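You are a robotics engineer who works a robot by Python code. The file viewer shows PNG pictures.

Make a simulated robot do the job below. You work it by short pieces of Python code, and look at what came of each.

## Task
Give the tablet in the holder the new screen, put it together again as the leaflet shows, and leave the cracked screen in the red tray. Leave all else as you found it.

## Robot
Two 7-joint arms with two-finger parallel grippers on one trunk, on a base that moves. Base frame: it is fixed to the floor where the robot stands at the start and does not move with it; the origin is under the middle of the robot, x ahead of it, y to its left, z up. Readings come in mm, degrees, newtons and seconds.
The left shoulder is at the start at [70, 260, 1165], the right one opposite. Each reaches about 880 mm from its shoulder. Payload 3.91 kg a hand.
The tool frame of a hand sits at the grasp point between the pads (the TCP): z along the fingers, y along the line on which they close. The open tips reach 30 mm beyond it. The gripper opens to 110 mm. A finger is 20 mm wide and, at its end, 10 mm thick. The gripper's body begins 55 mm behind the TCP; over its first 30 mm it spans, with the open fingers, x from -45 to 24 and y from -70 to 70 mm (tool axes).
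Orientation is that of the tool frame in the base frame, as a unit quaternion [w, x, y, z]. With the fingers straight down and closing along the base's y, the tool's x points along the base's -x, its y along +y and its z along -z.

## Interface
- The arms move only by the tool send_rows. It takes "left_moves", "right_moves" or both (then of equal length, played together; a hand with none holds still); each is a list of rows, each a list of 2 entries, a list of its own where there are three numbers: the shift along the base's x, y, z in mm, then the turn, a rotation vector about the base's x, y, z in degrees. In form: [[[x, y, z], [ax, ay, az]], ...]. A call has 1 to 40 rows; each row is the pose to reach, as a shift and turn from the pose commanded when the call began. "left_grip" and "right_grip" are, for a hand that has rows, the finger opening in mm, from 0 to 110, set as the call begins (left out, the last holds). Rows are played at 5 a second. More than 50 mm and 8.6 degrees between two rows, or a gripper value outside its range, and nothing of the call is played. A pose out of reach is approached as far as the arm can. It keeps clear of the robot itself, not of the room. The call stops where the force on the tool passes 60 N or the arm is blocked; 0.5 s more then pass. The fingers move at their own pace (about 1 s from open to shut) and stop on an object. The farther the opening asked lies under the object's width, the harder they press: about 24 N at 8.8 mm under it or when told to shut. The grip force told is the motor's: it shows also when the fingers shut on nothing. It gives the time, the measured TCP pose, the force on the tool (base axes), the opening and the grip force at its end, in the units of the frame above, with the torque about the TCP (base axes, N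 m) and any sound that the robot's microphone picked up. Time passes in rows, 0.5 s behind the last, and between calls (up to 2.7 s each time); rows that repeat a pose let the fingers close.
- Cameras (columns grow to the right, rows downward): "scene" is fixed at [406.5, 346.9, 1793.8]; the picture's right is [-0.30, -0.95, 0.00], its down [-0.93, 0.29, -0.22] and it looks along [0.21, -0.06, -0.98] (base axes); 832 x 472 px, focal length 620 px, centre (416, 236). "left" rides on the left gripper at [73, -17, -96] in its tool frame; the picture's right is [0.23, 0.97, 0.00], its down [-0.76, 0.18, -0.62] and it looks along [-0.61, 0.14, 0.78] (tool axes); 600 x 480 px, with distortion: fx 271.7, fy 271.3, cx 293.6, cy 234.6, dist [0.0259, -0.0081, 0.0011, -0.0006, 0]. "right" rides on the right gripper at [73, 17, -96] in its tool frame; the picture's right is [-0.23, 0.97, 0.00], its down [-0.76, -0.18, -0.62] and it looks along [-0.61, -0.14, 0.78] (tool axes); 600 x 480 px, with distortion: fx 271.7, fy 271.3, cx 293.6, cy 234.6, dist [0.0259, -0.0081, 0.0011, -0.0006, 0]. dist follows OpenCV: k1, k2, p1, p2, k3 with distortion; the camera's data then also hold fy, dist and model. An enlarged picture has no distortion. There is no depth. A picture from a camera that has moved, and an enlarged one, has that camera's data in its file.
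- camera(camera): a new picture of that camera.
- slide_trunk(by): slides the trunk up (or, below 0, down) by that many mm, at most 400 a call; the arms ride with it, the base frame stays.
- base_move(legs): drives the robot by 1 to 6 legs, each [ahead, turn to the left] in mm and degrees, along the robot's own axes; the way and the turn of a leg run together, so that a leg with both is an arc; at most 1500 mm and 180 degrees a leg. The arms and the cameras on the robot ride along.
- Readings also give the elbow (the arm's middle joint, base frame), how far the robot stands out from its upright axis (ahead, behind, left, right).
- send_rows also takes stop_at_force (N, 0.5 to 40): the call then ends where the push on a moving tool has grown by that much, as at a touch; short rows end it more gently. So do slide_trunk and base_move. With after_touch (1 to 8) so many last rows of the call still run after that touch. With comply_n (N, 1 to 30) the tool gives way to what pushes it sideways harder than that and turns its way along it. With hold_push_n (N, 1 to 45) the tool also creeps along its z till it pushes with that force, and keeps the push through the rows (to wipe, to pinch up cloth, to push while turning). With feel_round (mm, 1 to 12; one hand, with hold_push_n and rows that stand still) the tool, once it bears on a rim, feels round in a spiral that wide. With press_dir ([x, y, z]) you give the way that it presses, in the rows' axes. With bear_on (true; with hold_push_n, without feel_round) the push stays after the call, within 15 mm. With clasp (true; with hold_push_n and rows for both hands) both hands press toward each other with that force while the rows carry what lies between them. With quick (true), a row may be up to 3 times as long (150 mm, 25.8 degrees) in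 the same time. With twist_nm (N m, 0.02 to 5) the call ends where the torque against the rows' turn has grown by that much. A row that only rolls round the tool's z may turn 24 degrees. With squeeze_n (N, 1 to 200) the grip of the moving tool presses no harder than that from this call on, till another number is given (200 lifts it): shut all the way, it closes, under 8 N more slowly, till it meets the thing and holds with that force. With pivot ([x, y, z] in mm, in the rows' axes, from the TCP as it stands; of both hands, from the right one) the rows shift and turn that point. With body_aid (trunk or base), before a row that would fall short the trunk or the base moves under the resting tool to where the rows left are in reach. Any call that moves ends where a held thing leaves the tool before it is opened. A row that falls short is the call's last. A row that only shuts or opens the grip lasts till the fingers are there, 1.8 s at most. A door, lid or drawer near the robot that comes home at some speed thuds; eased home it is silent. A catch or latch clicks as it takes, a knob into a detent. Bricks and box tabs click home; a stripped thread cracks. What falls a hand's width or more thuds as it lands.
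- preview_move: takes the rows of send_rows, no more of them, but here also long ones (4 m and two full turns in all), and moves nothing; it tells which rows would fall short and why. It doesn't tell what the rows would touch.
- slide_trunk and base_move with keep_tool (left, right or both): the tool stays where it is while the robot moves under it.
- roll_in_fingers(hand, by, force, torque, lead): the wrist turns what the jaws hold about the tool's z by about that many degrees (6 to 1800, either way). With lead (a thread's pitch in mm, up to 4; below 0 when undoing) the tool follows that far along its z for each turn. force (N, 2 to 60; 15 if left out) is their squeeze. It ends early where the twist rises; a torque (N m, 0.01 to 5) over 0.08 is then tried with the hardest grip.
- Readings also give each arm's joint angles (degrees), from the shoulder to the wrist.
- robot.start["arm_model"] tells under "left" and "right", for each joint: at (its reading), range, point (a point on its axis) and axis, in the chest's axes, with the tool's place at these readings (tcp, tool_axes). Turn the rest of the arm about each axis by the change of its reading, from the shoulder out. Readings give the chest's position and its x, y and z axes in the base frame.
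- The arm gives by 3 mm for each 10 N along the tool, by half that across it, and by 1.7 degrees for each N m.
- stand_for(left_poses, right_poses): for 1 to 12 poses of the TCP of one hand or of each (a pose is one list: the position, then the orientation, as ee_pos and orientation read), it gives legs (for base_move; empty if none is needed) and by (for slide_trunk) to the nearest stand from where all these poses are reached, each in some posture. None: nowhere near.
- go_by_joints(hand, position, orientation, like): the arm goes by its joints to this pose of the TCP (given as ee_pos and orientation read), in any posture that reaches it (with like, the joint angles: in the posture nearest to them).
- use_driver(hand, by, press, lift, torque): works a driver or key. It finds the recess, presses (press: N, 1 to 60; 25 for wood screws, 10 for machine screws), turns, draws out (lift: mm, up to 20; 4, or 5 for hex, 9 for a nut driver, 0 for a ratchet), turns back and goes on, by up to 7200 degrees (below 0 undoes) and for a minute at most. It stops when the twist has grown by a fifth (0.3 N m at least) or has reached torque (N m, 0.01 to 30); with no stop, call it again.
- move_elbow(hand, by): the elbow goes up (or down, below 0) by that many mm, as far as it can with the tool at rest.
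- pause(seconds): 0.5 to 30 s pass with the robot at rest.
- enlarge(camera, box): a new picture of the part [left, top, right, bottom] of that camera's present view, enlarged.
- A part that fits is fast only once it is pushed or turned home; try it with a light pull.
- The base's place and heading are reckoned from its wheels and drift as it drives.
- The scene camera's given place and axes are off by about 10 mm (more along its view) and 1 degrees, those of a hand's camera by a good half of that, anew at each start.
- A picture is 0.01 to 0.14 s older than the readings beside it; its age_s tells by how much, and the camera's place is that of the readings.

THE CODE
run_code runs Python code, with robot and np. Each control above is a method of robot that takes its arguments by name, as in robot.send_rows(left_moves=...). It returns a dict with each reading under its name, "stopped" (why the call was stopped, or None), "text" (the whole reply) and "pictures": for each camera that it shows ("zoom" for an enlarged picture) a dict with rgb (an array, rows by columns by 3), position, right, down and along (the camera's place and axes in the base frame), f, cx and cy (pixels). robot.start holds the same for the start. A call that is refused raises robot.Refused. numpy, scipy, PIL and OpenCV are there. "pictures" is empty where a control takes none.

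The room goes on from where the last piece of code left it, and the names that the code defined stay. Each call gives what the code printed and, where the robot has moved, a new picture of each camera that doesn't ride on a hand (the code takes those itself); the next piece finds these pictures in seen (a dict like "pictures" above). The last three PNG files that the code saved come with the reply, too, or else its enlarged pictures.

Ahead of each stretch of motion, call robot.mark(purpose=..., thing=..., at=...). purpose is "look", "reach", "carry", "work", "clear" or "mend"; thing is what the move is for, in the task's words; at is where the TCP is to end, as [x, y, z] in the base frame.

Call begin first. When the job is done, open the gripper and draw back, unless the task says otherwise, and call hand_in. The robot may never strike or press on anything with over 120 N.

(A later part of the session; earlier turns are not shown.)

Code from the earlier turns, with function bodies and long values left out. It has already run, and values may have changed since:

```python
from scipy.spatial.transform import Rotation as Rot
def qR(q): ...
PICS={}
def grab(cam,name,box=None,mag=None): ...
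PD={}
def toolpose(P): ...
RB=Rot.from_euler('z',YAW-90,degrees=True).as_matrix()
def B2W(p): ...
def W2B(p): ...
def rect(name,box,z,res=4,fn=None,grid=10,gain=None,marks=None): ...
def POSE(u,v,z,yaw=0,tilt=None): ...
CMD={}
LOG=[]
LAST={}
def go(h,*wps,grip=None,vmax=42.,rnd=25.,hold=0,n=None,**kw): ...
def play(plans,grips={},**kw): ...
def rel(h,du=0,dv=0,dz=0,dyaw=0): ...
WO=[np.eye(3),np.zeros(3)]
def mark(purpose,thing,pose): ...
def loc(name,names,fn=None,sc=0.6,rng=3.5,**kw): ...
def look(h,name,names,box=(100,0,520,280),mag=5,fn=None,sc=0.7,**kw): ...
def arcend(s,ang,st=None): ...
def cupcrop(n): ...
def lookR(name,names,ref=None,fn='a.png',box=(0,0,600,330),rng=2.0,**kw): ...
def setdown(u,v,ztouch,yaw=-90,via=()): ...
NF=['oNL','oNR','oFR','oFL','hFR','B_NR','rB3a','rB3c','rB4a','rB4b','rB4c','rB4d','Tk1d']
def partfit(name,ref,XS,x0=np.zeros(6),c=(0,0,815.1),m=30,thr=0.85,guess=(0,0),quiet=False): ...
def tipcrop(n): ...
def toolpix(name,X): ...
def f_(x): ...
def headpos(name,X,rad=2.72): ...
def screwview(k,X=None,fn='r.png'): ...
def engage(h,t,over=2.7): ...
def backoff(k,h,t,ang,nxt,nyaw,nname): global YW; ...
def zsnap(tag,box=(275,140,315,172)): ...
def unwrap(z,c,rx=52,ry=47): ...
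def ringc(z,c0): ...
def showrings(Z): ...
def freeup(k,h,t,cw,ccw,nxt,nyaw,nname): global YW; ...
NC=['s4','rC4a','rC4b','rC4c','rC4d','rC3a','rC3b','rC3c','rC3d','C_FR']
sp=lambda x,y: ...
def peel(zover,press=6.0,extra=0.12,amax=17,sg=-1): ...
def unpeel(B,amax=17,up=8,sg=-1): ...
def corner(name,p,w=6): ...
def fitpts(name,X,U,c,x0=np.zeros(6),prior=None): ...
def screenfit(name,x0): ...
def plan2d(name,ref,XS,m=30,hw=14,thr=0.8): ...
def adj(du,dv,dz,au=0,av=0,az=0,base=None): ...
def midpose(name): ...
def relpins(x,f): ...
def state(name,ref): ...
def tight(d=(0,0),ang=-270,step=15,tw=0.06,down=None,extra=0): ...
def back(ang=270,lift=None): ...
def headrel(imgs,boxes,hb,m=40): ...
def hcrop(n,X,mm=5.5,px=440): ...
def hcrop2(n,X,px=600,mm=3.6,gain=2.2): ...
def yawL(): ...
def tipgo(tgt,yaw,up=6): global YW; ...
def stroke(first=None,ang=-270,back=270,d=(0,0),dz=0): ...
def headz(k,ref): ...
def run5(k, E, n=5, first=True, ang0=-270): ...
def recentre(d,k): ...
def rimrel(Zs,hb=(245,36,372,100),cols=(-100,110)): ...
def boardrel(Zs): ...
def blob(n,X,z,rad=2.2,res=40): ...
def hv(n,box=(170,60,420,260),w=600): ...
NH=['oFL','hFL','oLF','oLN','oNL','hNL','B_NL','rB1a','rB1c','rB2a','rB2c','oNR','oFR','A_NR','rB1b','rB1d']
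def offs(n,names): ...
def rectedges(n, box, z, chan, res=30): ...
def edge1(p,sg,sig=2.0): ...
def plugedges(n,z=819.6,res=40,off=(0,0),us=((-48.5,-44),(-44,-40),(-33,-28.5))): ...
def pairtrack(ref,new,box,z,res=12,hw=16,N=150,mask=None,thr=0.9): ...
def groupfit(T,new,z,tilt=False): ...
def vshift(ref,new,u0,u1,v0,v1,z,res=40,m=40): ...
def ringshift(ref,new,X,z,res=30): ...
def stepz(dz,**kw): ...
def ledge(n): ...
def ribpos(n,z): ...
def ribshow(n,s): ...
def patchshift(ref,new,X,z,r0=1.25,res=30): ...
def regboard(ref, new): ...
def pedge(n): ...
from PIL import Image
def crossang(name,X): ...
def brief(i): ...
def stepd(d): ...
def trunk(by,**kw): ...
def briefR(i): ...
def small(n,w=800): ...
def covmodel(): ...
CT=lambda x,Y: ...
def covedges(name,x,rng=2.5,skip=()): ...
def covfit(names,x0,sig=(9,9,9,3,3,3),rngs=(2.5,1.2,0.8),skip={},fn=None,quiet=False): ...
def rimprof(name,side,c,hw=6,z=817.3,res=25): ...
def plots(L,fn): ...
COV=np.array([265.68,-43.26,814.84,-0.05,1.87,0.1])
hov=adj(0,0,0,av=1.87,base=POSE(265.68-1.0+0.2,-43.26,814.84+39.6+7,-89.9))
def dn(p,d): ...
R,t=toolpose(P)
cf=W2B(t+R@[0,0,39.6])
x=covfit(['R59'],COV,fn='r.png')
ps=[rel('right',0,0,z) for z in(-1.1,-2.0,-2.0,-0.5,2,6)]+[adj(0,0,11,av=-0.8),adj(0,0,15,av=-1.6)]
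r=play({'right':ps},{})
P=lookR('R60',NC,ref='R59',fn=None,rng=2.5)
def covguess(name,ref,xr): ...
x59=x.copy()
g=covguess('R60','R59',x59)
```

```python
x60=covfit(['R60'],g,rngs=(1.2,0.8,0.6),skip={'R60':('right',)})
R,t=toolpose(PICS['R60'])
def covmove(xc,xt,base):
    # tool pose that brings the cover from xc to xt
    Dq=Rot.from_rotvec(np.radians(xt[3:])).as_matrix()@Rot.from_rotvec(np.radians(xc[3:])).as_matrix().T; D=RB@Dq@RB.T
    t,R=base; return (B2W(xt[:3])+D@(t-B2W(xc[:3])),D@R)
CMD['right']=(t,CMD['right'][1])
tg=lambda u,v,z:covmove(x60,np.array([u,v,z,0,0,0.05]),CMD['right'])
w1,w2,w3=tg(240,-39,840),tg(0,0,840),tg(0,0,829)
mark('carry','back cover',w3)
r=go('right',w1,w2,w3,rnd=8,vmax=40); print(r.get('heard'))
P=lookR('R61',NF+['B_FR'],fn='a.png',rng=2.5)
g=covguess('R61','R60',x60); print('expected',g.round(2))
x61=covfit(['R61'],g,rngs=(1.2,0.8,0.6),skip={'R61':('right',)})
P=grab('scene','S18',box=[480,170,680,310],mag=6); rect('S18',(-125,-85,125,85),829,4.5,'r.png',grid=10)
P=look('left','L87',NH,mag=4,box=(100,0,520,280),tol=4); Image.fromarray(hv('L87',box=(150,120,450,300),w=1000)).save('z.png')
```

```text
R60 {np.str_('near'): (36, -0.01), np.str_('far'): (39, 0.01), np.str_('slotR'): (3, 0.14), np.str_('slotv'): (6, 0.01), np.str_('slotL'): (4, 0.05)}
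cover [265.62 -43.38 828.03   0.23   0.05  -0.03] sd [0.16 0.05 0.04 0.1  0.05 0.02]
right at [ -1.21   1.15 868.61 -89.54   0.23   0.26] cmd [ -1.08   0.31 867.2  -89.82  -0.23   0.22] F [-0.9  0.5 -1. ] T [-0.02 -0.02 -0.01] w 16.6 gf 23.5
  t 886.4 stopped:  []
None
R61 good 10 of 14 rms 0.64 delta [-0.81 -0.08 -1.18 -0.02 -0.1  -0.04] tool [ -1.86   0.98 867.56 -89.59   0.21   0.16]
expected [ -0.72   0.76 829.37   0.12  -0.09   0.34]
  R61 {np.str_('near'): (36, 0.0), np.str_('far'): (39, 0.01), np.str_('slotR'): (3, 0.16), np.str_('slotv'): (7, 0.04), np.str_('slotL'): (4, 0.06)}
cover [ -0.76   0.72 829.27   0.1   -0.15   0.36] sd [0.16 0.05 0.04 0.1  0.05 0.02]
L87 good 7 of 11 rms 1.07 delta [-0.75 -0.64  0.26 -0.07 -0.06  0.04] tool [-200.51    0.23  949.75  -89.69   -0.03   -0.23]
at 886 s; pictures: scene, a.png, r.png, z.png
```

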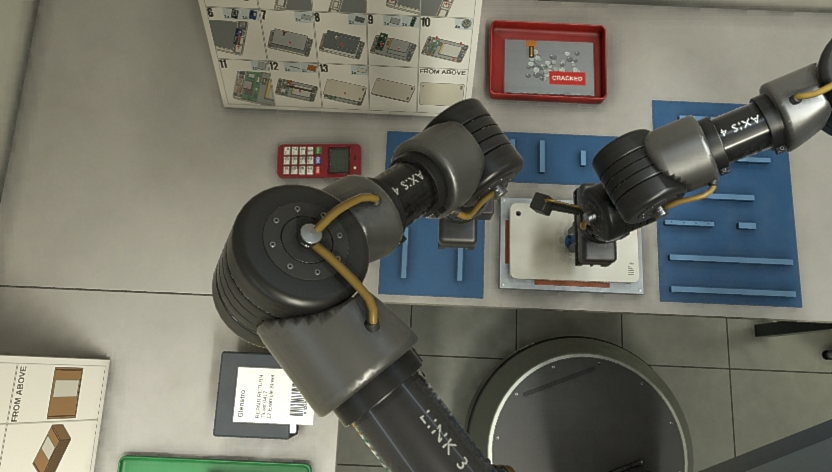

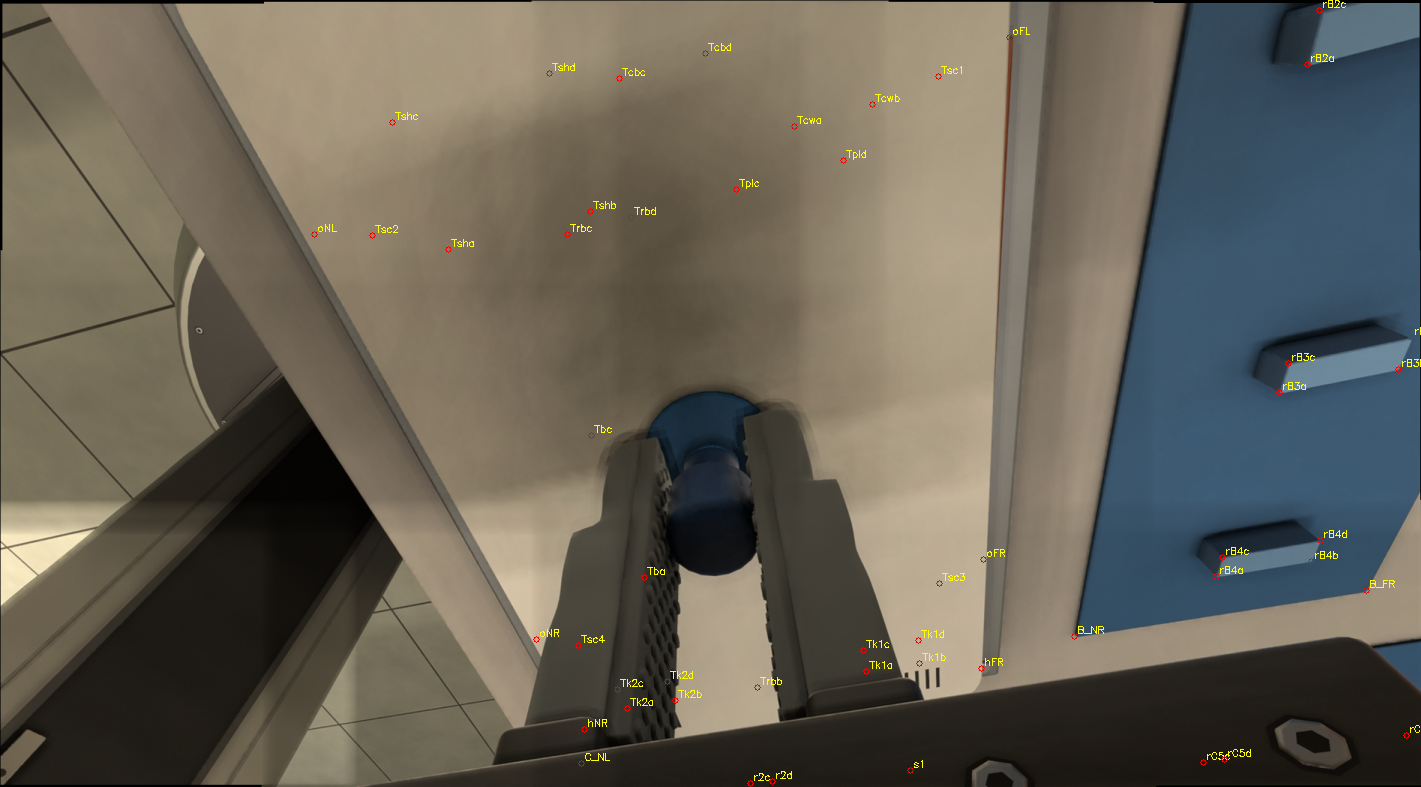

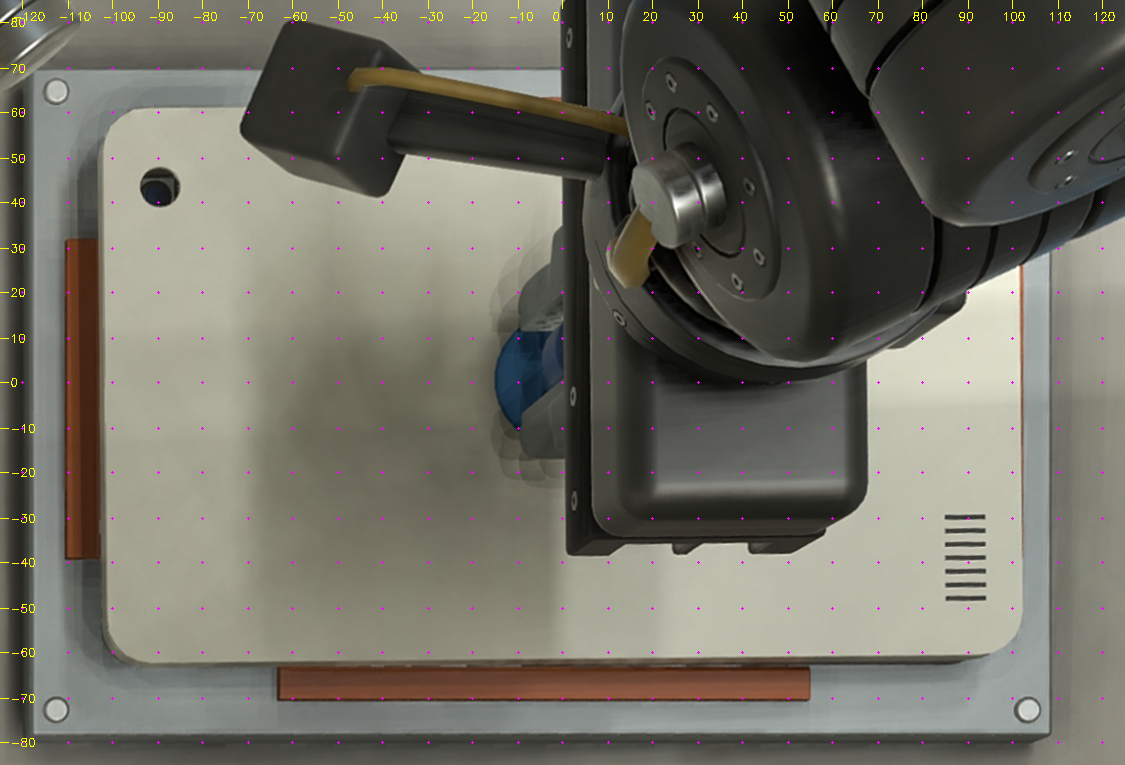

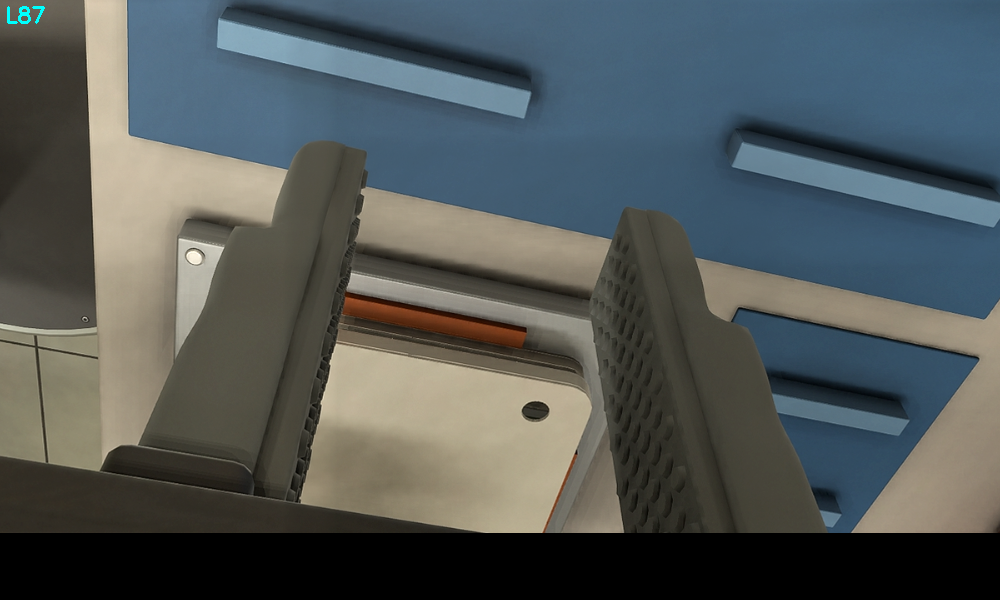

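```python
NB2=['B_NR','rB3a','rB3b','rB3c','rB4a','rB4b','rB4c','rB4d','B_FR','rB2a','rB2c']
PD.pop('R61',None); loc('R61',NB2,None,rng=2.5,prior=(3,3,3,.2,.2,.3))
x=covfit(['R61'],covguess('R61','R60',x60),rngs=(1.2,0.8,0.6),skip={'R61':('right',)})
xs=covfit(['S18'],x,sig=(9,9,.02,.02,.02,3),rngs=(1.5,0.8,0.6))
xl=covfit(['L87'],x,sig=(9,9,.02,.02,.02,3),rngs=(1.5,0.8,0.6),fn='a.png')
xa=covfit(['S18','L87'],x,sig=(9,9,3,.2,.2,3),rngs=(1.5,0.8,0.6))
xb=covfit(['S18','L87','R61'],x,rngs=(1.5,0.8,0.6),skip={'R61':('right',)})
o=offs('S18',['hFL','hNL','hNR','oLN','oNL','oNR'])
o=offs('L87',['hNL','oLF','oFL'])
print(NH)
rect('L87',(-125,-30,-60,75),817.3,10,'r.png',grid=5,gain=1.4)
```

```text
R61 good 11 of 11 rms 0.49 delta [-0.62 -0.86 -0.41 -0.06 -0.02  0.14] tool [ -1.76   0.36 868.24 -89.4    0.16   0.24]
  R61 {np.str_('near'): (36, 0.0), np.str_('far'): (39, 0.01), np.str_('slotR'): (3, 0.16), np.str_('slotv'): (7, 0.04), np.str_('slotL'): (4, 0.06)}
cover [ -0.71   0.08 829.94   0.06  -0.07   0.54] sd [0.16 0.05 0.04 0.1  0.05 0.02]
  S18 {np.str_('far'): (5, 0.09), np.str_('near'): (45, 0.03), np.str_('right'): (25, 0.1), np.str_('left'): (33, 0.08), np.str_('slotL'): (7, 0.04), np.str_('slotR'): (7, -0.02), np.str_('slotv'): (15, 0.02), np.str_('hole'): (12, 0.06)}
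cover [ -0.32   0.08 829.94   0.06  -0.08   0.54] sd [0.02 0.02 0.01 0.01 0.02 0.02]
  L87 {np.str_('far'): (14, 0.03), np.str_('left'): (24, 0.02), np.str_('hole'): (12, 0.01)}
cover [ -0.7    0.25 829.94   0.06  -0.07   0.53] sd [0.04 0.09 0.01 0.01 0.01 0.06]
  S18 {np.str_('far'): (5, 0.01), np.str_('near'): (45, 0.05), np.str_('right'): (25, -0.01), np.str_('left'): (33, -0.02), np.str_('slotL'): (7, 0.04), np.str_('slotR'): (7, -0.0), np.str_('slotv'): (14, -0.0), np.str_('hole'): (12, 0.08)}
  L87 {np.str_('far'): (14, 0.14), np.str_('left'): (24, 0.02), np.str_('hole'): (12, 0.04)}
cover [ -0.34   0.15 829.87   0.25  -0.33   0.49] sd [0.03 0.03 0.08 0.08 0.03 0.02]
  S18 {np.str_('far'): (5, 0.1), np.str_('near'): (45, 0.07), np.str_('right'): (25, 0.1), np.str_('left'): (33, -0.02), np.str_('slotL'): (7, 0.04), np.str_('slotR'): (7, -0.02), np.str_('slotv'): (15, -0.0), np.str_('hole'): (12, 0.08)}
  L87 {np.str_('far'): (14, 0.25), np.str_('left'): (24, 0.1), np.str_('hole'): (12, 0.01)}
  R61 {np.str_('near'): (36, 0.06), np.str_('far'): (39, 0.03), np.str_('slotR'): (3, 0.58), np.str_('slotv'): (6, 0.01), np.str_('slotL'): (4, -0.33)}
cover [ -0.36   0.12 829.86  -0.06  -0.2    0.5 ] sd [0.02 0.02 0.04 0.04 0.03 0.01]
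hFL [ 0.11 -0.09]; hNL [0.07 0.04]; hNR [0.05 0.04]; oLN [ 0.13 -0.2 ]; oNL [-0.36 -0.15]; oNR [-0.11 -0.27]; 
hNL [0.04 0.01]; oLF [-1.5   0.14]; oFL [-1.05 -0.91]; 
['oFL', 'hFL', 'oLF', 'oLN', 'oNL', 'hNL', 'B_NL', 'rB1a', 'rB1c', 'rB2a', 'rB2c', 'oNR', 'oFR', 'A_NR', 'rB1b', 'rB1d']
at 886 s; pictures: a.png, r.png
```

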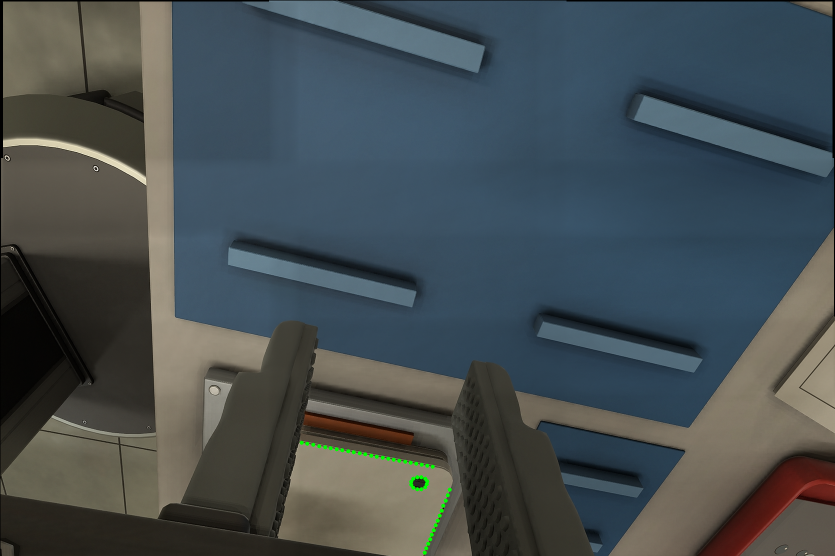

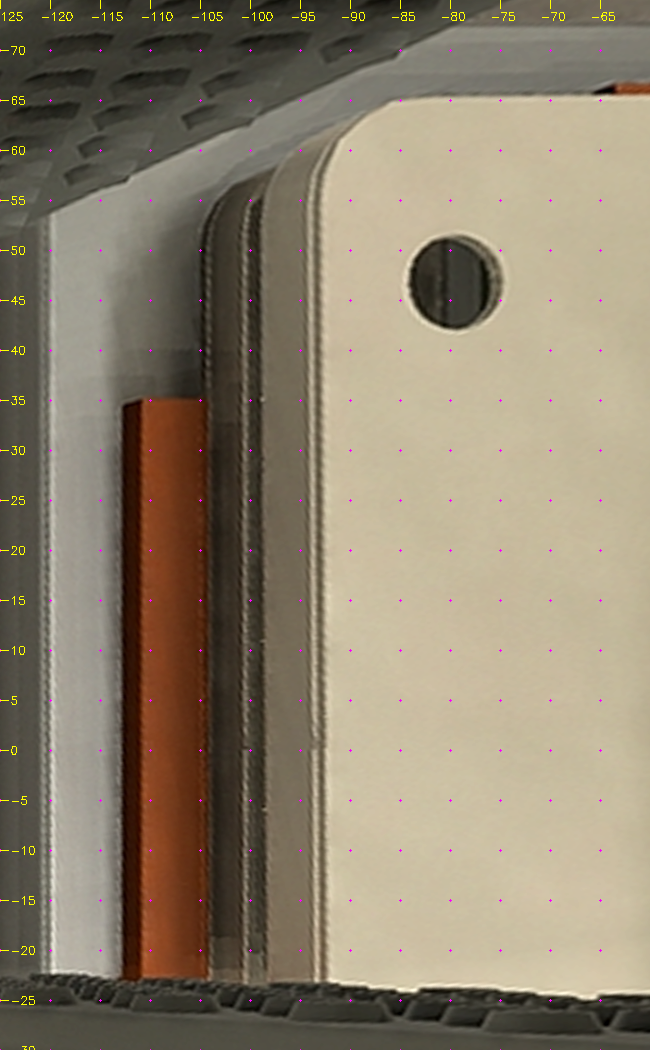

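```python
xc=np.array([-0.36,0.12,829.87,0.05,-0.15,0.51]); XT=np.array([-0.05,0,826.4,0,0,0.05])
R,t=toolpose(PICS['R61']); CMD['right']=(t,CMD['right'][1])
w=covmove(xc,XT,CMD['right']); w0=covmove(xc,XT+[0,0,1.4,0,0,0],CMD['right'])
mark('carry','back cover',w)
r=play({'right':[w0,w,w]},{}); print(r.get('heard'))
def covlook(tag,ref,xref,fn='r.png'):
    lookR('R'+tag,NB2,ref=ref,fn=None,rng=2.0); g=covguess('R'+tag,ref,xref)
    x=covfit(['R'+tag],g,rngs=(1.2,0.8,0.6),skip={'R'+tag:('right',)})
    grab('scene','S'+tag,box=[480,170,680,310],mag=6); P=grab('left','L'+tag,box=[100,0,520,280],mag=4); P['w']=LAST['left_grip_width']; PD['L'+tag]=PD['L87'].copy()
    xb=covfit(['S'+tag,'L'+tag,'R'+tag],x,rngs=(1.5,0.8,0.6),skip={'R'+tag:('right','slotL','slotR')})
    rect('L'+tag,(-125,-30,-70,70),817.3,7,fn,grid=5,gain=1.4); return xb
x62=covlook('162','R61',xc)
```

```text
right at [ -1.06   0.65 866.35 -89.98   0.14   0.25] cmd [ -1.34   0.29 864.77 -90.28  -0.28   0.37] F [ 1.2  0.2 -0.9] T [-0.01  0.02 -0.01] w 16.6 gf 23.6
  t 887.1 stopped:  []
None
R162 good 9 of 9 rms 0.29 delta [ 0.15 -1.47 -1.83 -0.04  0.06  0.07] tool [ -0.99  -0.8  864.45 -89.91   0.1    0.3 ]
  R162 {np.str_('near'): (36, 0.0), np.str_('far'): (39, 0.0), np.str_('slotR'): (3, 0.16), np.str_('slotv'): (7, 0.05), np.str_('slotL'): (4, 0.07)}
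cover [ -0.02  -1.14 826.15   0.03  -0.03   0.04] sd [0.16 0.05 0.04 0.1  0.05 0.02]
  S162 {np.str_('far'): (5, 0.58), np.str_('near'): (45, -0.02), np.str_('right'): (25, 0.1), np.str_('left'): (33, 0.02), np.str_('slotL'): (7, -0.09), np.str_('slotR'): (7, 0.14), np.str_('slotv'): (14, -0.02), np.str_('hole'): (12, 0.06)}
  L162 {np.str_('far'): (15, -0.04), np.str_('left'): (24, 0.12), np.str_('hole'): (12, -0.05)}
  R162 {np.str_('near'): (35, 0.01), np.str_('far'): (39, -0.04), np.str_('slotv'): (7, 0.11)}
cover [  0.24  -0.7  826.03  -0.83  -0.12  -0.01] sd [0.02 0.02 0.04 0.04 0.03 0.02]
at 887 s; pictures: scene, r.png
```

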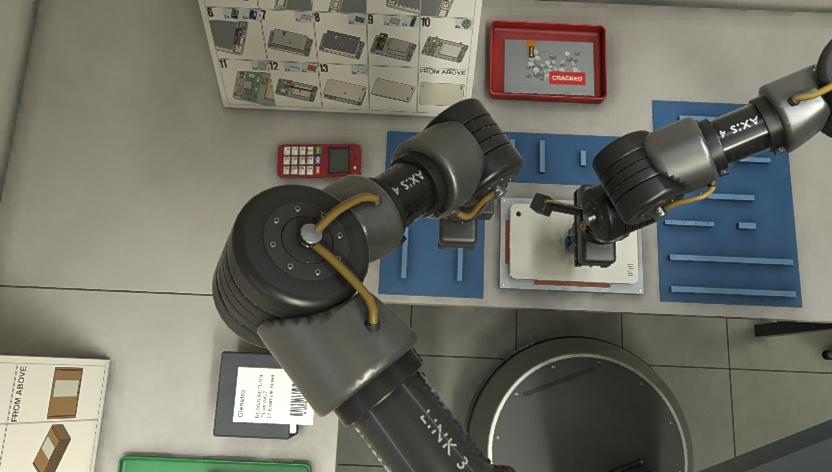

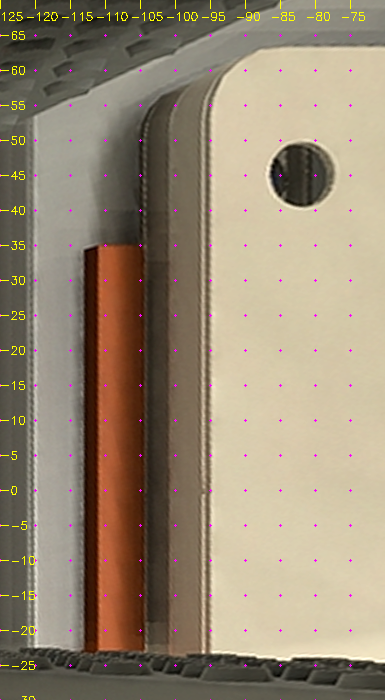

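```python
def covlook(tag,ref,xref,fn='r.png',new=True,tilt=0.05):
    if new:
        lookR('R'+tag,NB2,ref=ref,fn=None,rng=2.0)
        grab('scene','S'+tag,box=[480,170,680,310],mag=6); P=grab('left','L'+tag,box=[100,0,520,280],mag=4); P['w']=LAST['left_grip_width']; PD['L'+tag]=PD['L87'].copy()
    g=covguess('R'+tag,ref,xref)
    x=covfit(['R'+tag],g,rngs=(1.5,0.8,0.6),skip={'R'+tag:('right',)})
    xb=covfit(['S'+tag,'L'+tag],x,sig=(9,9,0.15,tilt,tilt,3),rngs=(1.5,0.8,0.6))
    rect('L'+tag,(-125,-30,-70,70),817.3,7,fn,grid=5,gain=1.4); return xb
x62=covlook('162','R61',xc,new=False)
d=np.array([-0.05,0])-x62[:2]; print('shift',d)
w=rel('right',d[0],d[1],0); r=play({'right':[w]*3},{}); print(r.get('heard'))
x63=covlook('163','R162',x62)
```

```text
R162 {np.str_('near'): (36, 0.0), np.str_('far'): (39, 0.0), np.str_('slotR'): (3, 0.16), np.str_('slotv'): (7, 0.05), np.str_('slotL'): (4, 0.07)}
cover [ -0.02  -1.14 826.15   0.03  -0.03   0.04] sd [0.16 0.05 0.04 0.1  0.05 0.02]
  S162 {np.str_('far'): (5, 0.33), np.str_('near'): (45, -0.04), np.str_('right'): (25, 0.03), np.str_('left'): (33, 0.02), np.str_('slotL'): (7, -0.01), np.str_('slotR'): (7, 0.05), np.str_('slotv'): (14, -0.01), np.str_('hole'): (12, 0.04)}
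  L162 {np.str_('far'): (15, -0.38), np.str_('left'): (24, 0.02), np.str_('hole'): (12, 0.06)}
cover [  0.31  -0.53 825.9    0.01  -0.28   0.04] sd [0.03 0.03 0.08 0.04 0.03 0.02]
shift [-0.36  0.53]
right at [ -0.74   1.7  867.08 -90.06   0.21   0.2 ] cmd [ -1.7    0.81 864.77 -90.28  -0.28   0.37] F [-0.6  1.  -0.1] T [ 0.01  0.01 -0.02] w 16.6 gf 24.1
  t 887.8 stopped:  []
None
R163 good 9 of 9 rms 0.26 delta [-1.52 -1.54 -1.93 -0.04  0.08  0.12] tool [ -2.36   0.24 865.07 -89.94   0.17   0.28]
  R163 {np.str_('near'): (36, 0.0), np.str_('far'): (39, 0.0), np.str_('slotR'): (3, 0.16), np.str_('slotv'): (7, 0.04), np.str_('slotL'): (4, 0.06)}
cover [ -1.35  -0.06 826.76   0.08  -0.04   0.01] sd [0.16 0.05 0.04 0.1  0.05 0.02]
  S163 {np.str_('far'): (5, 0.07), np.str_('near'): (45, 0.04), np.str_('right'): (25, 0.01), np.str_('left'): (33, -0.03), np.str_('slotL'): (7, -0.0), np.str_('slotR'): (7, 0.03), np.str_('slotv'): (14, -0.02), np.str_('hole'): (12, 0.07)}
  L163 {np.str_('far'): (15, 0.09), np.str_('left'): (24, 0.05), np.str_('hole'): (12, 0.01)}
cover [ -0.86  -0.1  826.55   0.1   -0.19   0.01] sd [0.03 0.02 0.08 0.03 0.03 0.02]
at 888 s; pictures: scene, r.png
```

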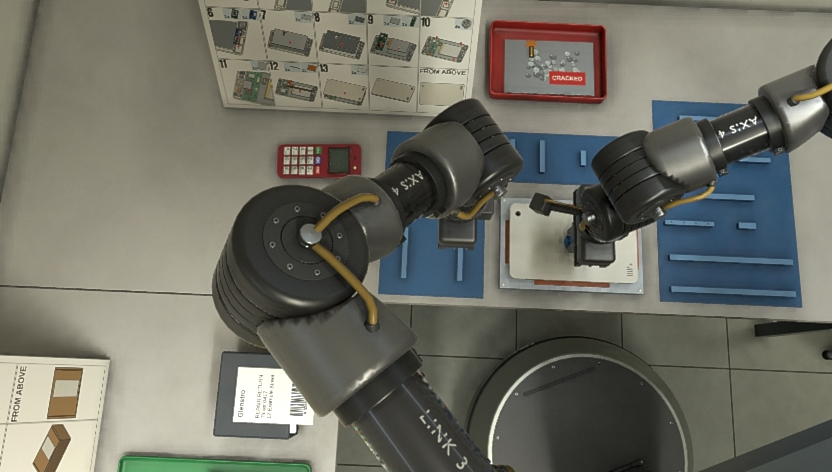

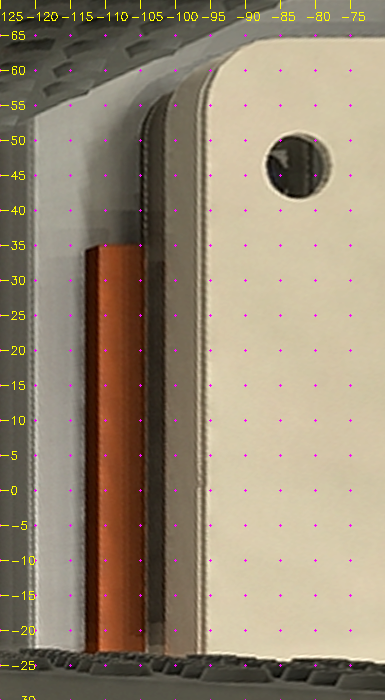

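```python
ps=[rel('right',0,0.03,z) for z in(-0.5,-1.0,-1.5,-1.5,-1.5)]
r=play({'right':ps},{}); print((RB.T@WO[0]@np.array(r['right_mean force'])).round(2),r.get('heard'))
x64=covlook('164','R163',x63)
```

```text
right at [ -0.27   1.49 864.99 -89.98   0.12   0.22] cmd [ -1.7    0.84 863.27 -90.28  -0.28   0.37] F [0.4 0.4 0.8] T [-0.    0.01  0.01] w 16.6 gf 23.7
  t 888.9 stopped:  []
[ 0.08  0.16 -0.71] None
R164 good 9 of 9 rms 0.26 delta [-1.05 -1.12 -1.35  0.    0.1   0.06] tool [ -1.46   0.45 863.52 -89.93   0.12   0.31]
  R164 {np.str_('near'): (36, 0.0), np.str_('far'): (39, 0.0), np.str_('slotR'): (3, 0.17), np.str_('slotv'): (7, 0.04), np.str_('slotL'): (4, 0.07)}
cover [ -0.52   0.12 825.22   0.04  -0.03   0.02] sd [0.16 0.05 0.05 0.1  0.05 0.02]
  S164 {np.str_('far'): (5, 0.01), np.str_('near'): (45, 0.07), np.str_('right'): (25, 0.01), np.str_('left'): (33, -0.02), np.str_('slotL'): (7, 0.02), np.str_('slotR'): (7, 0.03), np.str_('slotv'): (14, -0.01), np.str_('hole'): (12, 0.03)}
  L164 {np.str_('far'): (15, 0.16), np.str_('left'): (24, 0.06), np.str_('hole'): (12, 0.01)}
cover [ -0.     0.17 824.84   0.08  -0.19  -0.  ] sd [0.03 0.03 0.08 0.05 0.03 0.02]
at 889 s; pictures: scene, r.png
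```

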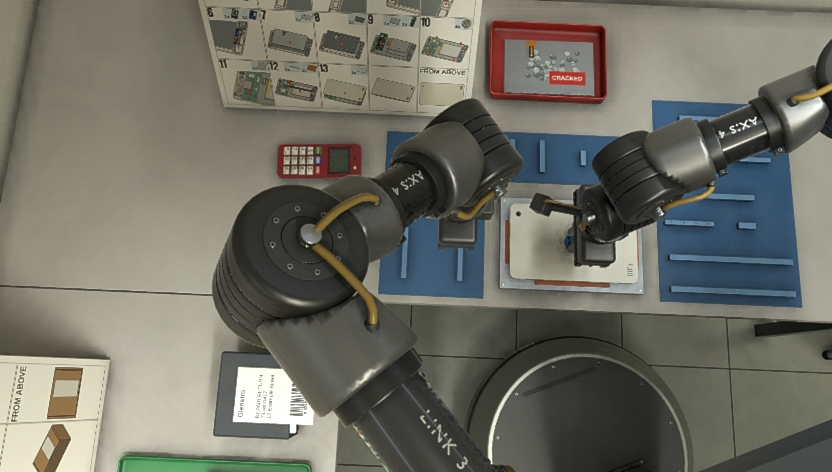

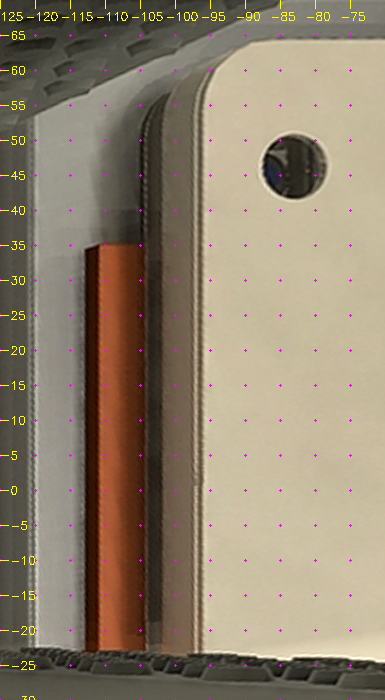

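```python
ps=[rel('right',0,-0.05,z) for z in(-0.6,-1.2,-1.8,-1.8,-1.8)]
r=play({'right':ps},{}); print((RB.T@WO[0]@np.array(r['right_mean force'])).round(2),r.get('heard'))
x65=covlook('165','R164',x64)
```

```text
right at [ -0.91   1.05 861.89 -90.03   0.12   0.29] cmd [ -1.7    0.79 861.47 -90.28  -0.28   0.37] F [ 0.3 -0.3 -0.6] T [ 0.03 -0.01  0.01] w 16.6 gf 24.1
  t 890.0 stopped:  []
[ 0.05  0.2  -0.84] None
R165 good 9 of 9 rms 0.29 delta [-0.68 -1.3  -0.42  0.04  0.02  0.13] tool [ -1.59  -0.02 861.45 -89.91   0.16   0.31]
  R165 {np.str_('near'): (36, -0.0), np.str_('far'): (39, 0.0), np.str_('slotR'): (3, 0.16), np.str_('slotv'): (6, 0.01), np.str_('slotL'): (4, 0.06)}
cover [ -0.61  -0.32 823.14   0.14  -0.03   0.05] sd [0.16 0.05 0.05 0.1  0.05 0.02]
  S165 {np.str_('far'): (5, 0.04), np.str_('near'): (45, 0.08), np.str_('right'): (25, 0.01), np.str_('left'): (33, -0.01), np.str_('slotL'): (7, 0.02), np.str_('slotR'): (7, 0.04), np.str_('slotv'): (14, -0.0), np.str_('hole'): (12, 0.04)}
  L165 {np.str_('far'): (16, 0.13), np.str_('left'): (24, 0.06), np.str_('hole'): (12, 0.02)}
cover [ -0.19  -0.25 822.74   0.18  -0.25   0.  ] sd [0.03 0.03 0.08 0.05 0.03 0.02]
at 890 s; pictures: scene, r.png
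```

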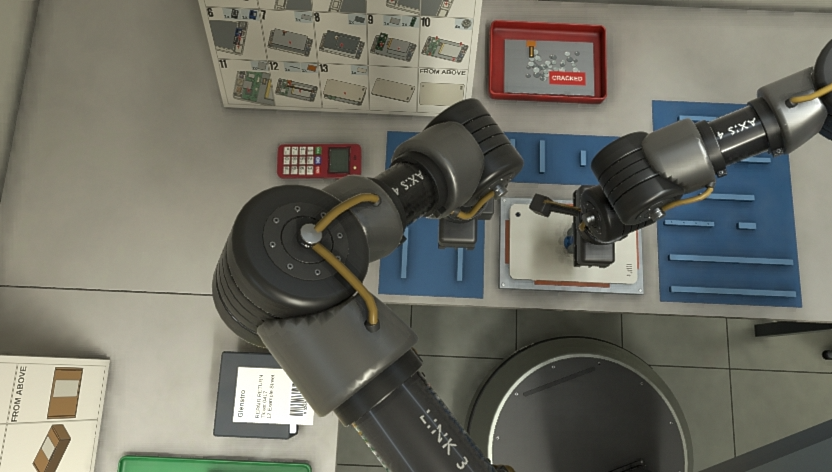

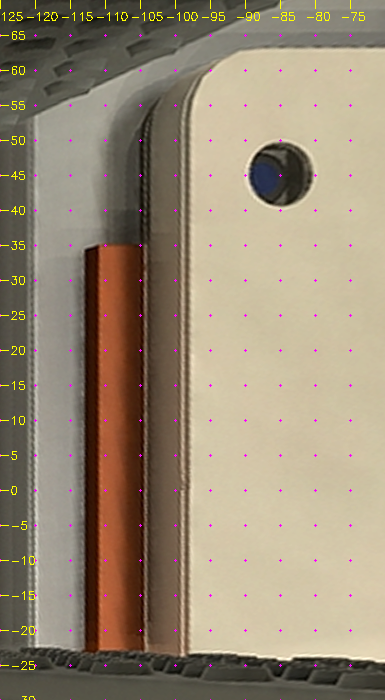

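```python
mark('work','back cover',rel('right',0,0,-2))
def stepR(*zs):
    ps=[rel('right',0,0,z) for z in zs]; ps+=[ps[-1]]*2
    r=play({'right':ps},{}); f=RB.T@WO[0]@np.array(r['right_mean force']); print('   mean',f.round(2),r.get('heard')); return r,f
ZP=0
r,f=stepR(-0.5,-1.0,-1.5); ZP+=1.5
for i in range(4):
    if r.get('heard') or f[2]>9: break
    r,f=stepR(-0.5,-0.9); ZP+=0.9
x66=covlook('166','R165',x65)
```

```text
right at [ -0.32   0.79 861.23 -90.07   0.16   0.18] cmd [ -1.7    0.79 859.97 -90.28  -0.28   0.37] F [1.2 0.6 2.3] T [ 0.02 -0.03 -0.01] w 16.6 gf 24.1
  t 891.1 stopped:  []
   mean [0.47 0.38 2.14] None
right at [ -0.32   0.79 861.23 -90.07   0.16   0.18] cmd [ -1.7    0.79 859.07 -90.28  -0.28   0.37] F [ 1.2 -0.1  3.4] T [ 0.02 -0.02  0.  ] w 16.6 gf 24.0
  t 892.0 stopped:  []
   mean [0.16 0.39 3.21] None
right at [ -1.6    1.88 861.14 -90.05   0.43   0.19] cmd [ -1.7    0.79 858.17 -90.28  -0.28   0.37] F [0.7 1.3 5.4] T [ 0.05 -0.05 -0.02] w 16.6 gf 23.9
  t 892.9 stopped:  []
   mean [0.25 1.57 5.96] None
right at [ -1.63   1.92 861.09 -90.03   0.33   0.17] cmd [ -1.7    0.79 857.27 -90.28  -0.28   0.37] F [ 1.8 -0.   8.2] T [ 0.   -0.03  0.  ] w 16.6 gf 24.4
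  t 893.9 stopped:  []
   mean [1.3  0.16 8.73] None
right at [ -1.62   1.74 861.03 -90.05   0.48   0.18] cmd [ -1.7    0.79 856.37 -90.28  -0.28   0.37] F [ 1.3  1.7 11.3] T [ 0.05 -0.05  0.04] w 16.6 gf 23.8
  t 894.8 stopped:  []
   mean [ 1.34  1.79 10.67] None
R166 good 9 of 9 rms 0.3 delta [-0.1  -1.92 -0.57 -0.06  0.1   0.12] tool [ -1.86  -0.13 860.35 -89.93   0.42   0.28]
  R166 {np.str_('near'): (36, -0.0), np.str_('far'): (39, 0.0), np.str_('slotR'): (3, 0.15), np.str_('slotv'): (7, 0.05), np.str_('slotL'): (4, 0.07)}
cover [ -0.84  -0.24 822.07   0.05  -0.06   0.01] sd [0.16 0.05 0.04 0.1  0.05 0.02]
  S166 {np.str_('far'): (5, 0.01), np.str_('near'): (45, 0.11), np.str_('right'): (24, -0.01), np.str_('left'): (33, -0.02), np.str_('slotL'): (7, 0.04), np.str_('slotR'): (7, 0.0), np.str_('slotv'): (14, -0.01), np.str_('hole'): (12, 0.02)}
  L166 {np.str_('far'): (16, 0.38), np.str_('left'): (25, 0.07), np.str_('hole'): (12, 0.06)}
cover [ -0.36  -0.11 821.54   0.1   -0.38  -0.07] sd [0.04 0.03 0.09 0.07 0.03 0.02]
at 895 s; pictures: scene, r.png
```

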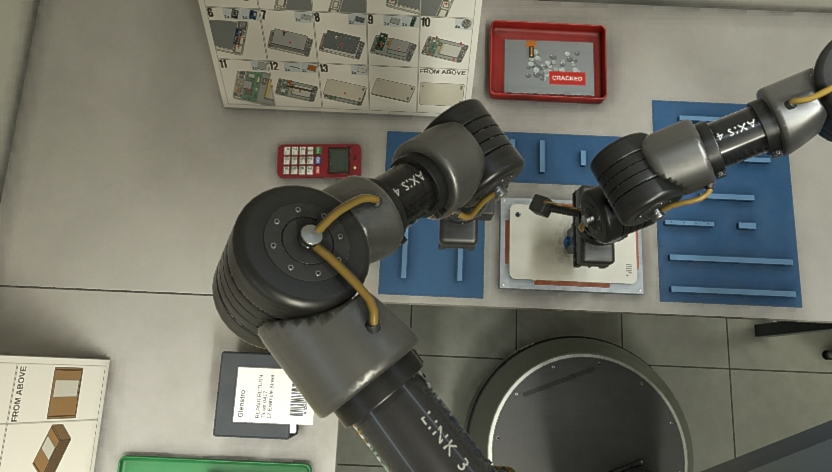

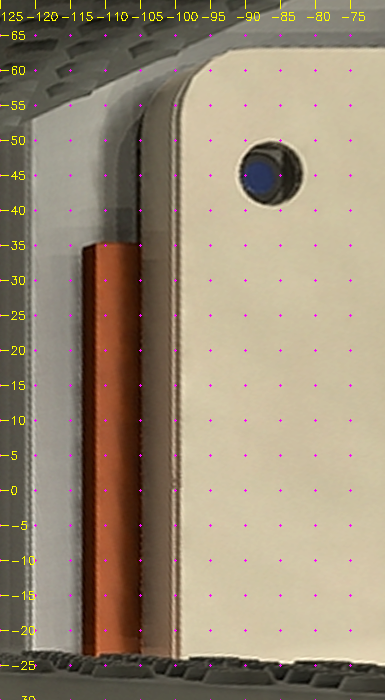

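```python
for i in range(4):
    r,f=stepR(-0.7,-1.3); ZP+=1.3
    if r.get('heard') or f[2]>22: break
print(ZP)
P=lookR('R167',NB2,ref='R166',fn=None,rng=2.0); x67=covfit(['R167'],covguess('R167','R166',x66),rngs=(1.5,0.8,0.6),skip={'R167':('right',)},fn='r.png')
```

```text
right at [ -1.68   1.86 860.98 -90.03   0.37   0.17] cmd [ -1.7    0.79 855.07 -90.28  -0.28   0.37] F [ 0.9  0.7 13.2] T [ 0.03 -0.08  0.03] w 16.6 gf 23.2
  t 895.7 stopped:  []
   mean [ 1.85  0.38 13.61] None
right at [ -1.8    1.72 861.03 -90.05   0.5    0.18] cmd [ -1.7    0.79 853.77 -90.28  -0.28   0.37] F [ 1.7  2.2 16.3] T [ 0.07 -0.08 -0.01] w 16.6 gf 23.9
  t 896.6 stopped:  []
   mean [ 1.66  1.59 15.89] None
right at [ -1.82   1.7  860.96 -90.05   0.44   0.17] cmd [ -1.7    0.79 852.47 -90.28  -0.28   0.37] F [ 3.5  0.9 21.6] T [-0.01 -0.1  -0.02] w 16.6 gf 24.4
  t 897.5 stopped:  []
   mean [ 2.62  0.61 20.73] None
right at [ -1.94   1.78 860.96 -90.05   0.45   0.17] cmd [ -1.7    0.79 851.17 -90.28  -0.28   0.37] F [ 2.6  0.4 23.8] T [ 0.01 -0.11  0.02] w 16.6 gf 24.4
  t 898.4 stopped:  []
   mean [ 2.92  0.43 23.46] None
10.3
R167 good 9 of 9 rms 0.32 delta [-0.11 -1.94 -0.63 -0.08  0.09  0.13] tool [ -2.16  -0.14 860.25 -89.92   0.36   0.26]
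  R167 {np.str_('near'): (36, -0.0), np.str_('far'): (39, 0.0), np.str_('slotR'): (3, 0.16), np.str_('slotv'): (7, 0.05), np.str_('slotL'): (4, 0.06)}
cover [ -1.12  -0.3  822.02   0.03  -0.08   0.01] sd [0.16 0.05 0.04 0.1  0.05 0.02]
at 898 s; pictures: scene, r.png
```

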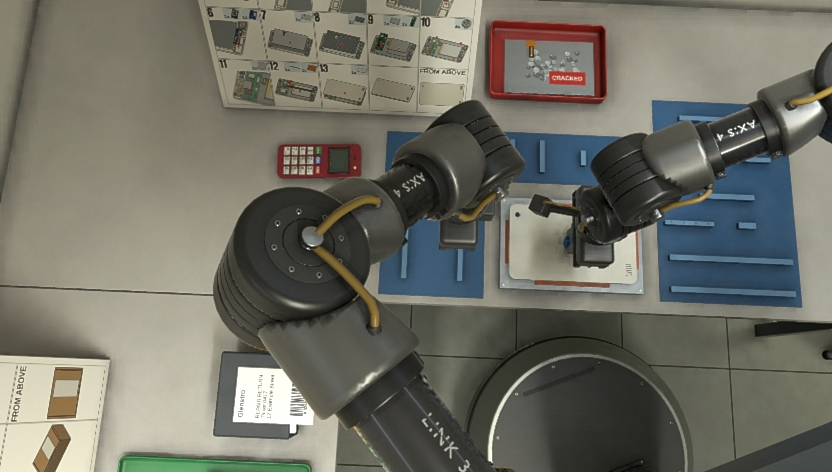

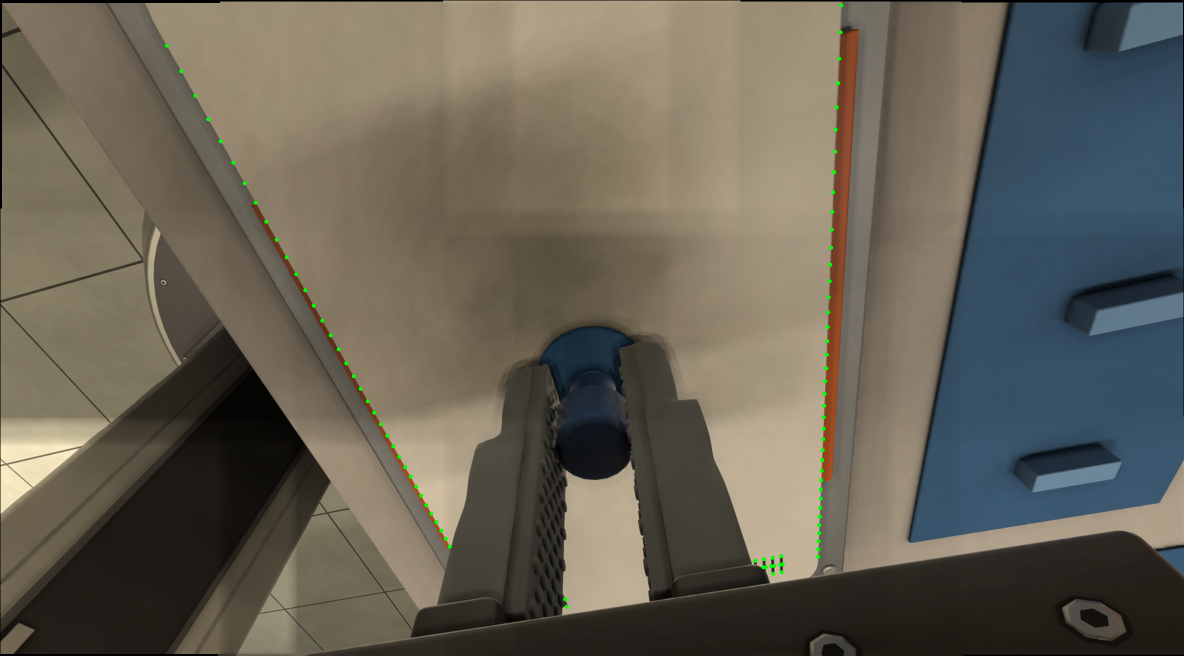

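```python
z=robot.enlarge(camera='scene',box=[300,55,420,123])['pictures']['zoom']['rgb']; Image.fromarray(z).save('a.png')
z=robot.enlarge(camera='scene',box=[195,0,480,125])['pictures']['zoom']['rgb']; Image.fromarray(z).save('z.png')
grab('scene','S167',box=[480,170,680,310],mag=6)
xs=covfit(['S167'],[-0.3,-0.1,822.2,0,0,0],sig=(9,9,.02,.02,.02,3),rngs=(1.5,0.8,0.6))
xs=covfit(['S166'],[-0.3,-0.1,822.2,0,0,0],sig=(9,9,.02,.02,.02,3),rngs=(1.5,0.8,0.6))
xs=covfit(['S0'],[-0.3,-0.1,822.2,0,0,0],sig=(9,9,.02,.02,.02,3),rngs=(1.5,0.8,0.6))
P=look('left','L167',NH,mag=4,box=(100,0,520,280),tol=4); rect('L167',(-125,-30,-70,70),817.3,8,'r.png',grid=5,gain=1.4)
for i in range(10,26): print(brief(i).replace('t=None',''), (RB.T@WO[0]@np.array(LOG[i][2]['right_ft_force'])).round(1))
```

```text
S167 {np.str_('far'): (5, 0.08), np.str_('near'): (45, 0.03), np.str_('right'): (24, 0.06), np.str_('left'): (33, 0.05), np.str_('slotL'): (7, 0.01), np.str_('slotR'): (7, 0.04), np.str_('slotv'): (14, -0.01), np.str_('hole'): (11, -0.01)}
cover [ -0.79  -0.4  822.2    0.    -0.01   0.03] sd [0.02 0.02 0.01 0.01 0.01 0.02]
  S166 {np.str_('far'): (6, 0.07), np.str_('near'): (45, 0.04), np.str_('right'): (24, 0.07), np.str_('left'): (33, 0.06), np.str_('slotL'): (7, 0.01), np.str_('slotR'): (7, 0.03), np.str_('slotv'): (14, -0.01), np.str_('hole'): (12, 0.02)}
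cover [ -0.47  -0.31 822.2    0.    -0.01   0.04] sd [0.02 0.02 0.01 0.01 0.01 0.02]
  S0 {np.str_('far'): (45, 0.11), np.str_('near'): (45, 0.11), np.str_('right'): (33, 0.07), np.str_('left'): (33, 0.08), np.str_('slotL'): (14, 0.02), np.str_('slotR'): (14, 0.03), np.str_('slotv'): (28, -0.02), np.str_('hole'): (12, 0.04)}
cover [ -0.09  -0.08 822.2    0.01  -0.01  -0.01] sd [0.02 0.02 0.01 0.02 0.02 0.01]
L167 good 7 of 12 rms 0.74 delta [ 0.49 -0.99  0.14 -0.04  0.01 -0.03] tool [-199.27   -1.59  950.73  -89.67    0.11   -0.12]
10  l n=8 last=[  85.02   45.53 -168.51] rot=[-4.6  1.8 -0. ] g=78 {} s heard=None F=[-0.7 -0.9  0. ] p=[-130.1    1.7  849.7] [-0.4  0.5  1.2]
11  l n=3 last=[ 6.69  0.3  -7.37] rot=[-0.3 -0.2  0. ] g=None r n=3 last=[ 0.  0. -1.] rot=[0. 0. 0.] g=None {} s heard=None F=[ 0.1  0.  -0.1] p=[-124.7    3.1  843.8] [-1.  -0.   0.8]
12  l n=8 last=[0. 0. 0.] rot=[0. 0. 0.] g=None {'hold_push_n': 20, 'press_dir': [-0.32559883696315284, -0.933798965191487, -0.1483404529302446], 'bear_on': True} s heard=None F=[-15.2   0.7   1.3] p=[-120.7    0.6  842.5] [ 3.  -0.5  3.6]
13  r n=4 last=[0.5 0.  3.5] rot=[0. 0. 0.] g=None {} s heard=None F=[-20.9  -1.2   2.9] p=[-120.7    0.7  842.5] [ 1.4 -0.  -3.3]
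14  r n=4 last=[0.5 0.  3.5] rot=[0. 0. 0.] g=None {} s heard=None F=[-18.4  -0.4   3.8] p=[-118.9    1.3  842.7] [ 2.1 -0.4 -6.5]
15  r n=4 last=[-1.  -0.  -7.5] rot=[0. 0. 0.] g=None {} s heard=None F=[-19.6   2.    1.7] p=[-118.7    1.3  842.7] [ 6.6 -1.  10.1]
16  l n=5 last=[-20.96   0.04  17.69] rot=[0. 0. 0.] g=None {} s heard=None F=[-0.4  0.4 -0.3] p=[-131.2    2.2  860.1] [ 1.3 -0.6  3.1]
17  r n=3 last=[ 0.   -1.38 -0.02] rot=[-0.7 -1.9  0. ] g=None {} s heard=None F=[-0.1  0.2 -0.2] p=[-131.2    1.9  859.8] [1.6 0.  5. ]
18  r n=3 last=[ 0.   -1.38 -0.07] rot=[-0.7 -1.9  0. ] g=None {} s heard=None F=[-0.1 -0.1  0.7] p=[-131.3    2.1  859.7] [-0.1 -0.9  6.4]
19  r n=5 last=[0. 0. 7.] rot=[ 0.  0. -0.] g=None {} s heard=None F=[-0.3 -0.4  0.3] p=[-131.8    2.7  858.5] [-2.5  0.6 -3.8]
20  l n=5 last=[  5.4    0.01 -13.  ] rot=[0. 0. 0.] g=None r n=5 last=[-0.01  2.76 -6.9 ] rot=[1.3 3.8 0. ] g=None {} s heard=None F=[ 0.1  0.3 -0.5] p=[-125.1    1.4  847.1] [-2.1  0.8  3.5]
21  l n=2 last=[ 3.07 -0.58 -2.1 ] rot=[ 0.3  0.2 -0.1] g=None {} s heard=None F=[-1.5  0.  -0.8] p=[-124.1    2.5  845.3] [-2.   0.2  2.9]
22  l n=10 last=[0. 0. 0.] rot=[0. 0. 0.] g=None {'hold_push_n': 40, 'press_dir': [-0.3268962081547093, -0.9375197520574479, -0.11914522061843064], 'bear_on': True} s heard=None F=[-29.2   0.3   2.7] p=[-119.7   -0.1  842.3] [ 5.5 -1.9  6.5]
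23  r n=4 last=[2. 0. 7.] rot=[0. 0. 0.] g=None {} s heard=pop F=[-37.3  -1.1   4.5] p=[-119.4    0.2  842.4] [ 0.9  1.4 -0.9]
24  r n=5 last=[ 0.  0. 18.] rot=[0. 0. 0.] g=None {'stop_at_force': 10} s heard=None F=[-38.5  -1.5   7.6] p=[-118.1    1.9  843. ] [-4.5  1.1 -3. ]
25  l n=8 last=[-31.    -0.06   6.  ] rot=[0. 0. 0.] g=None r n=8 last=[-3.   -0.01  0.  ] rot=[0. 0. 0.] g=None {} s heard=None F=[-0.3 -0.5  0.1] p=[-129.1    0.   847.3] [ 0.1 -1.  -0.2]
at 898 s; pictures: a.png, z.png, r.png
```

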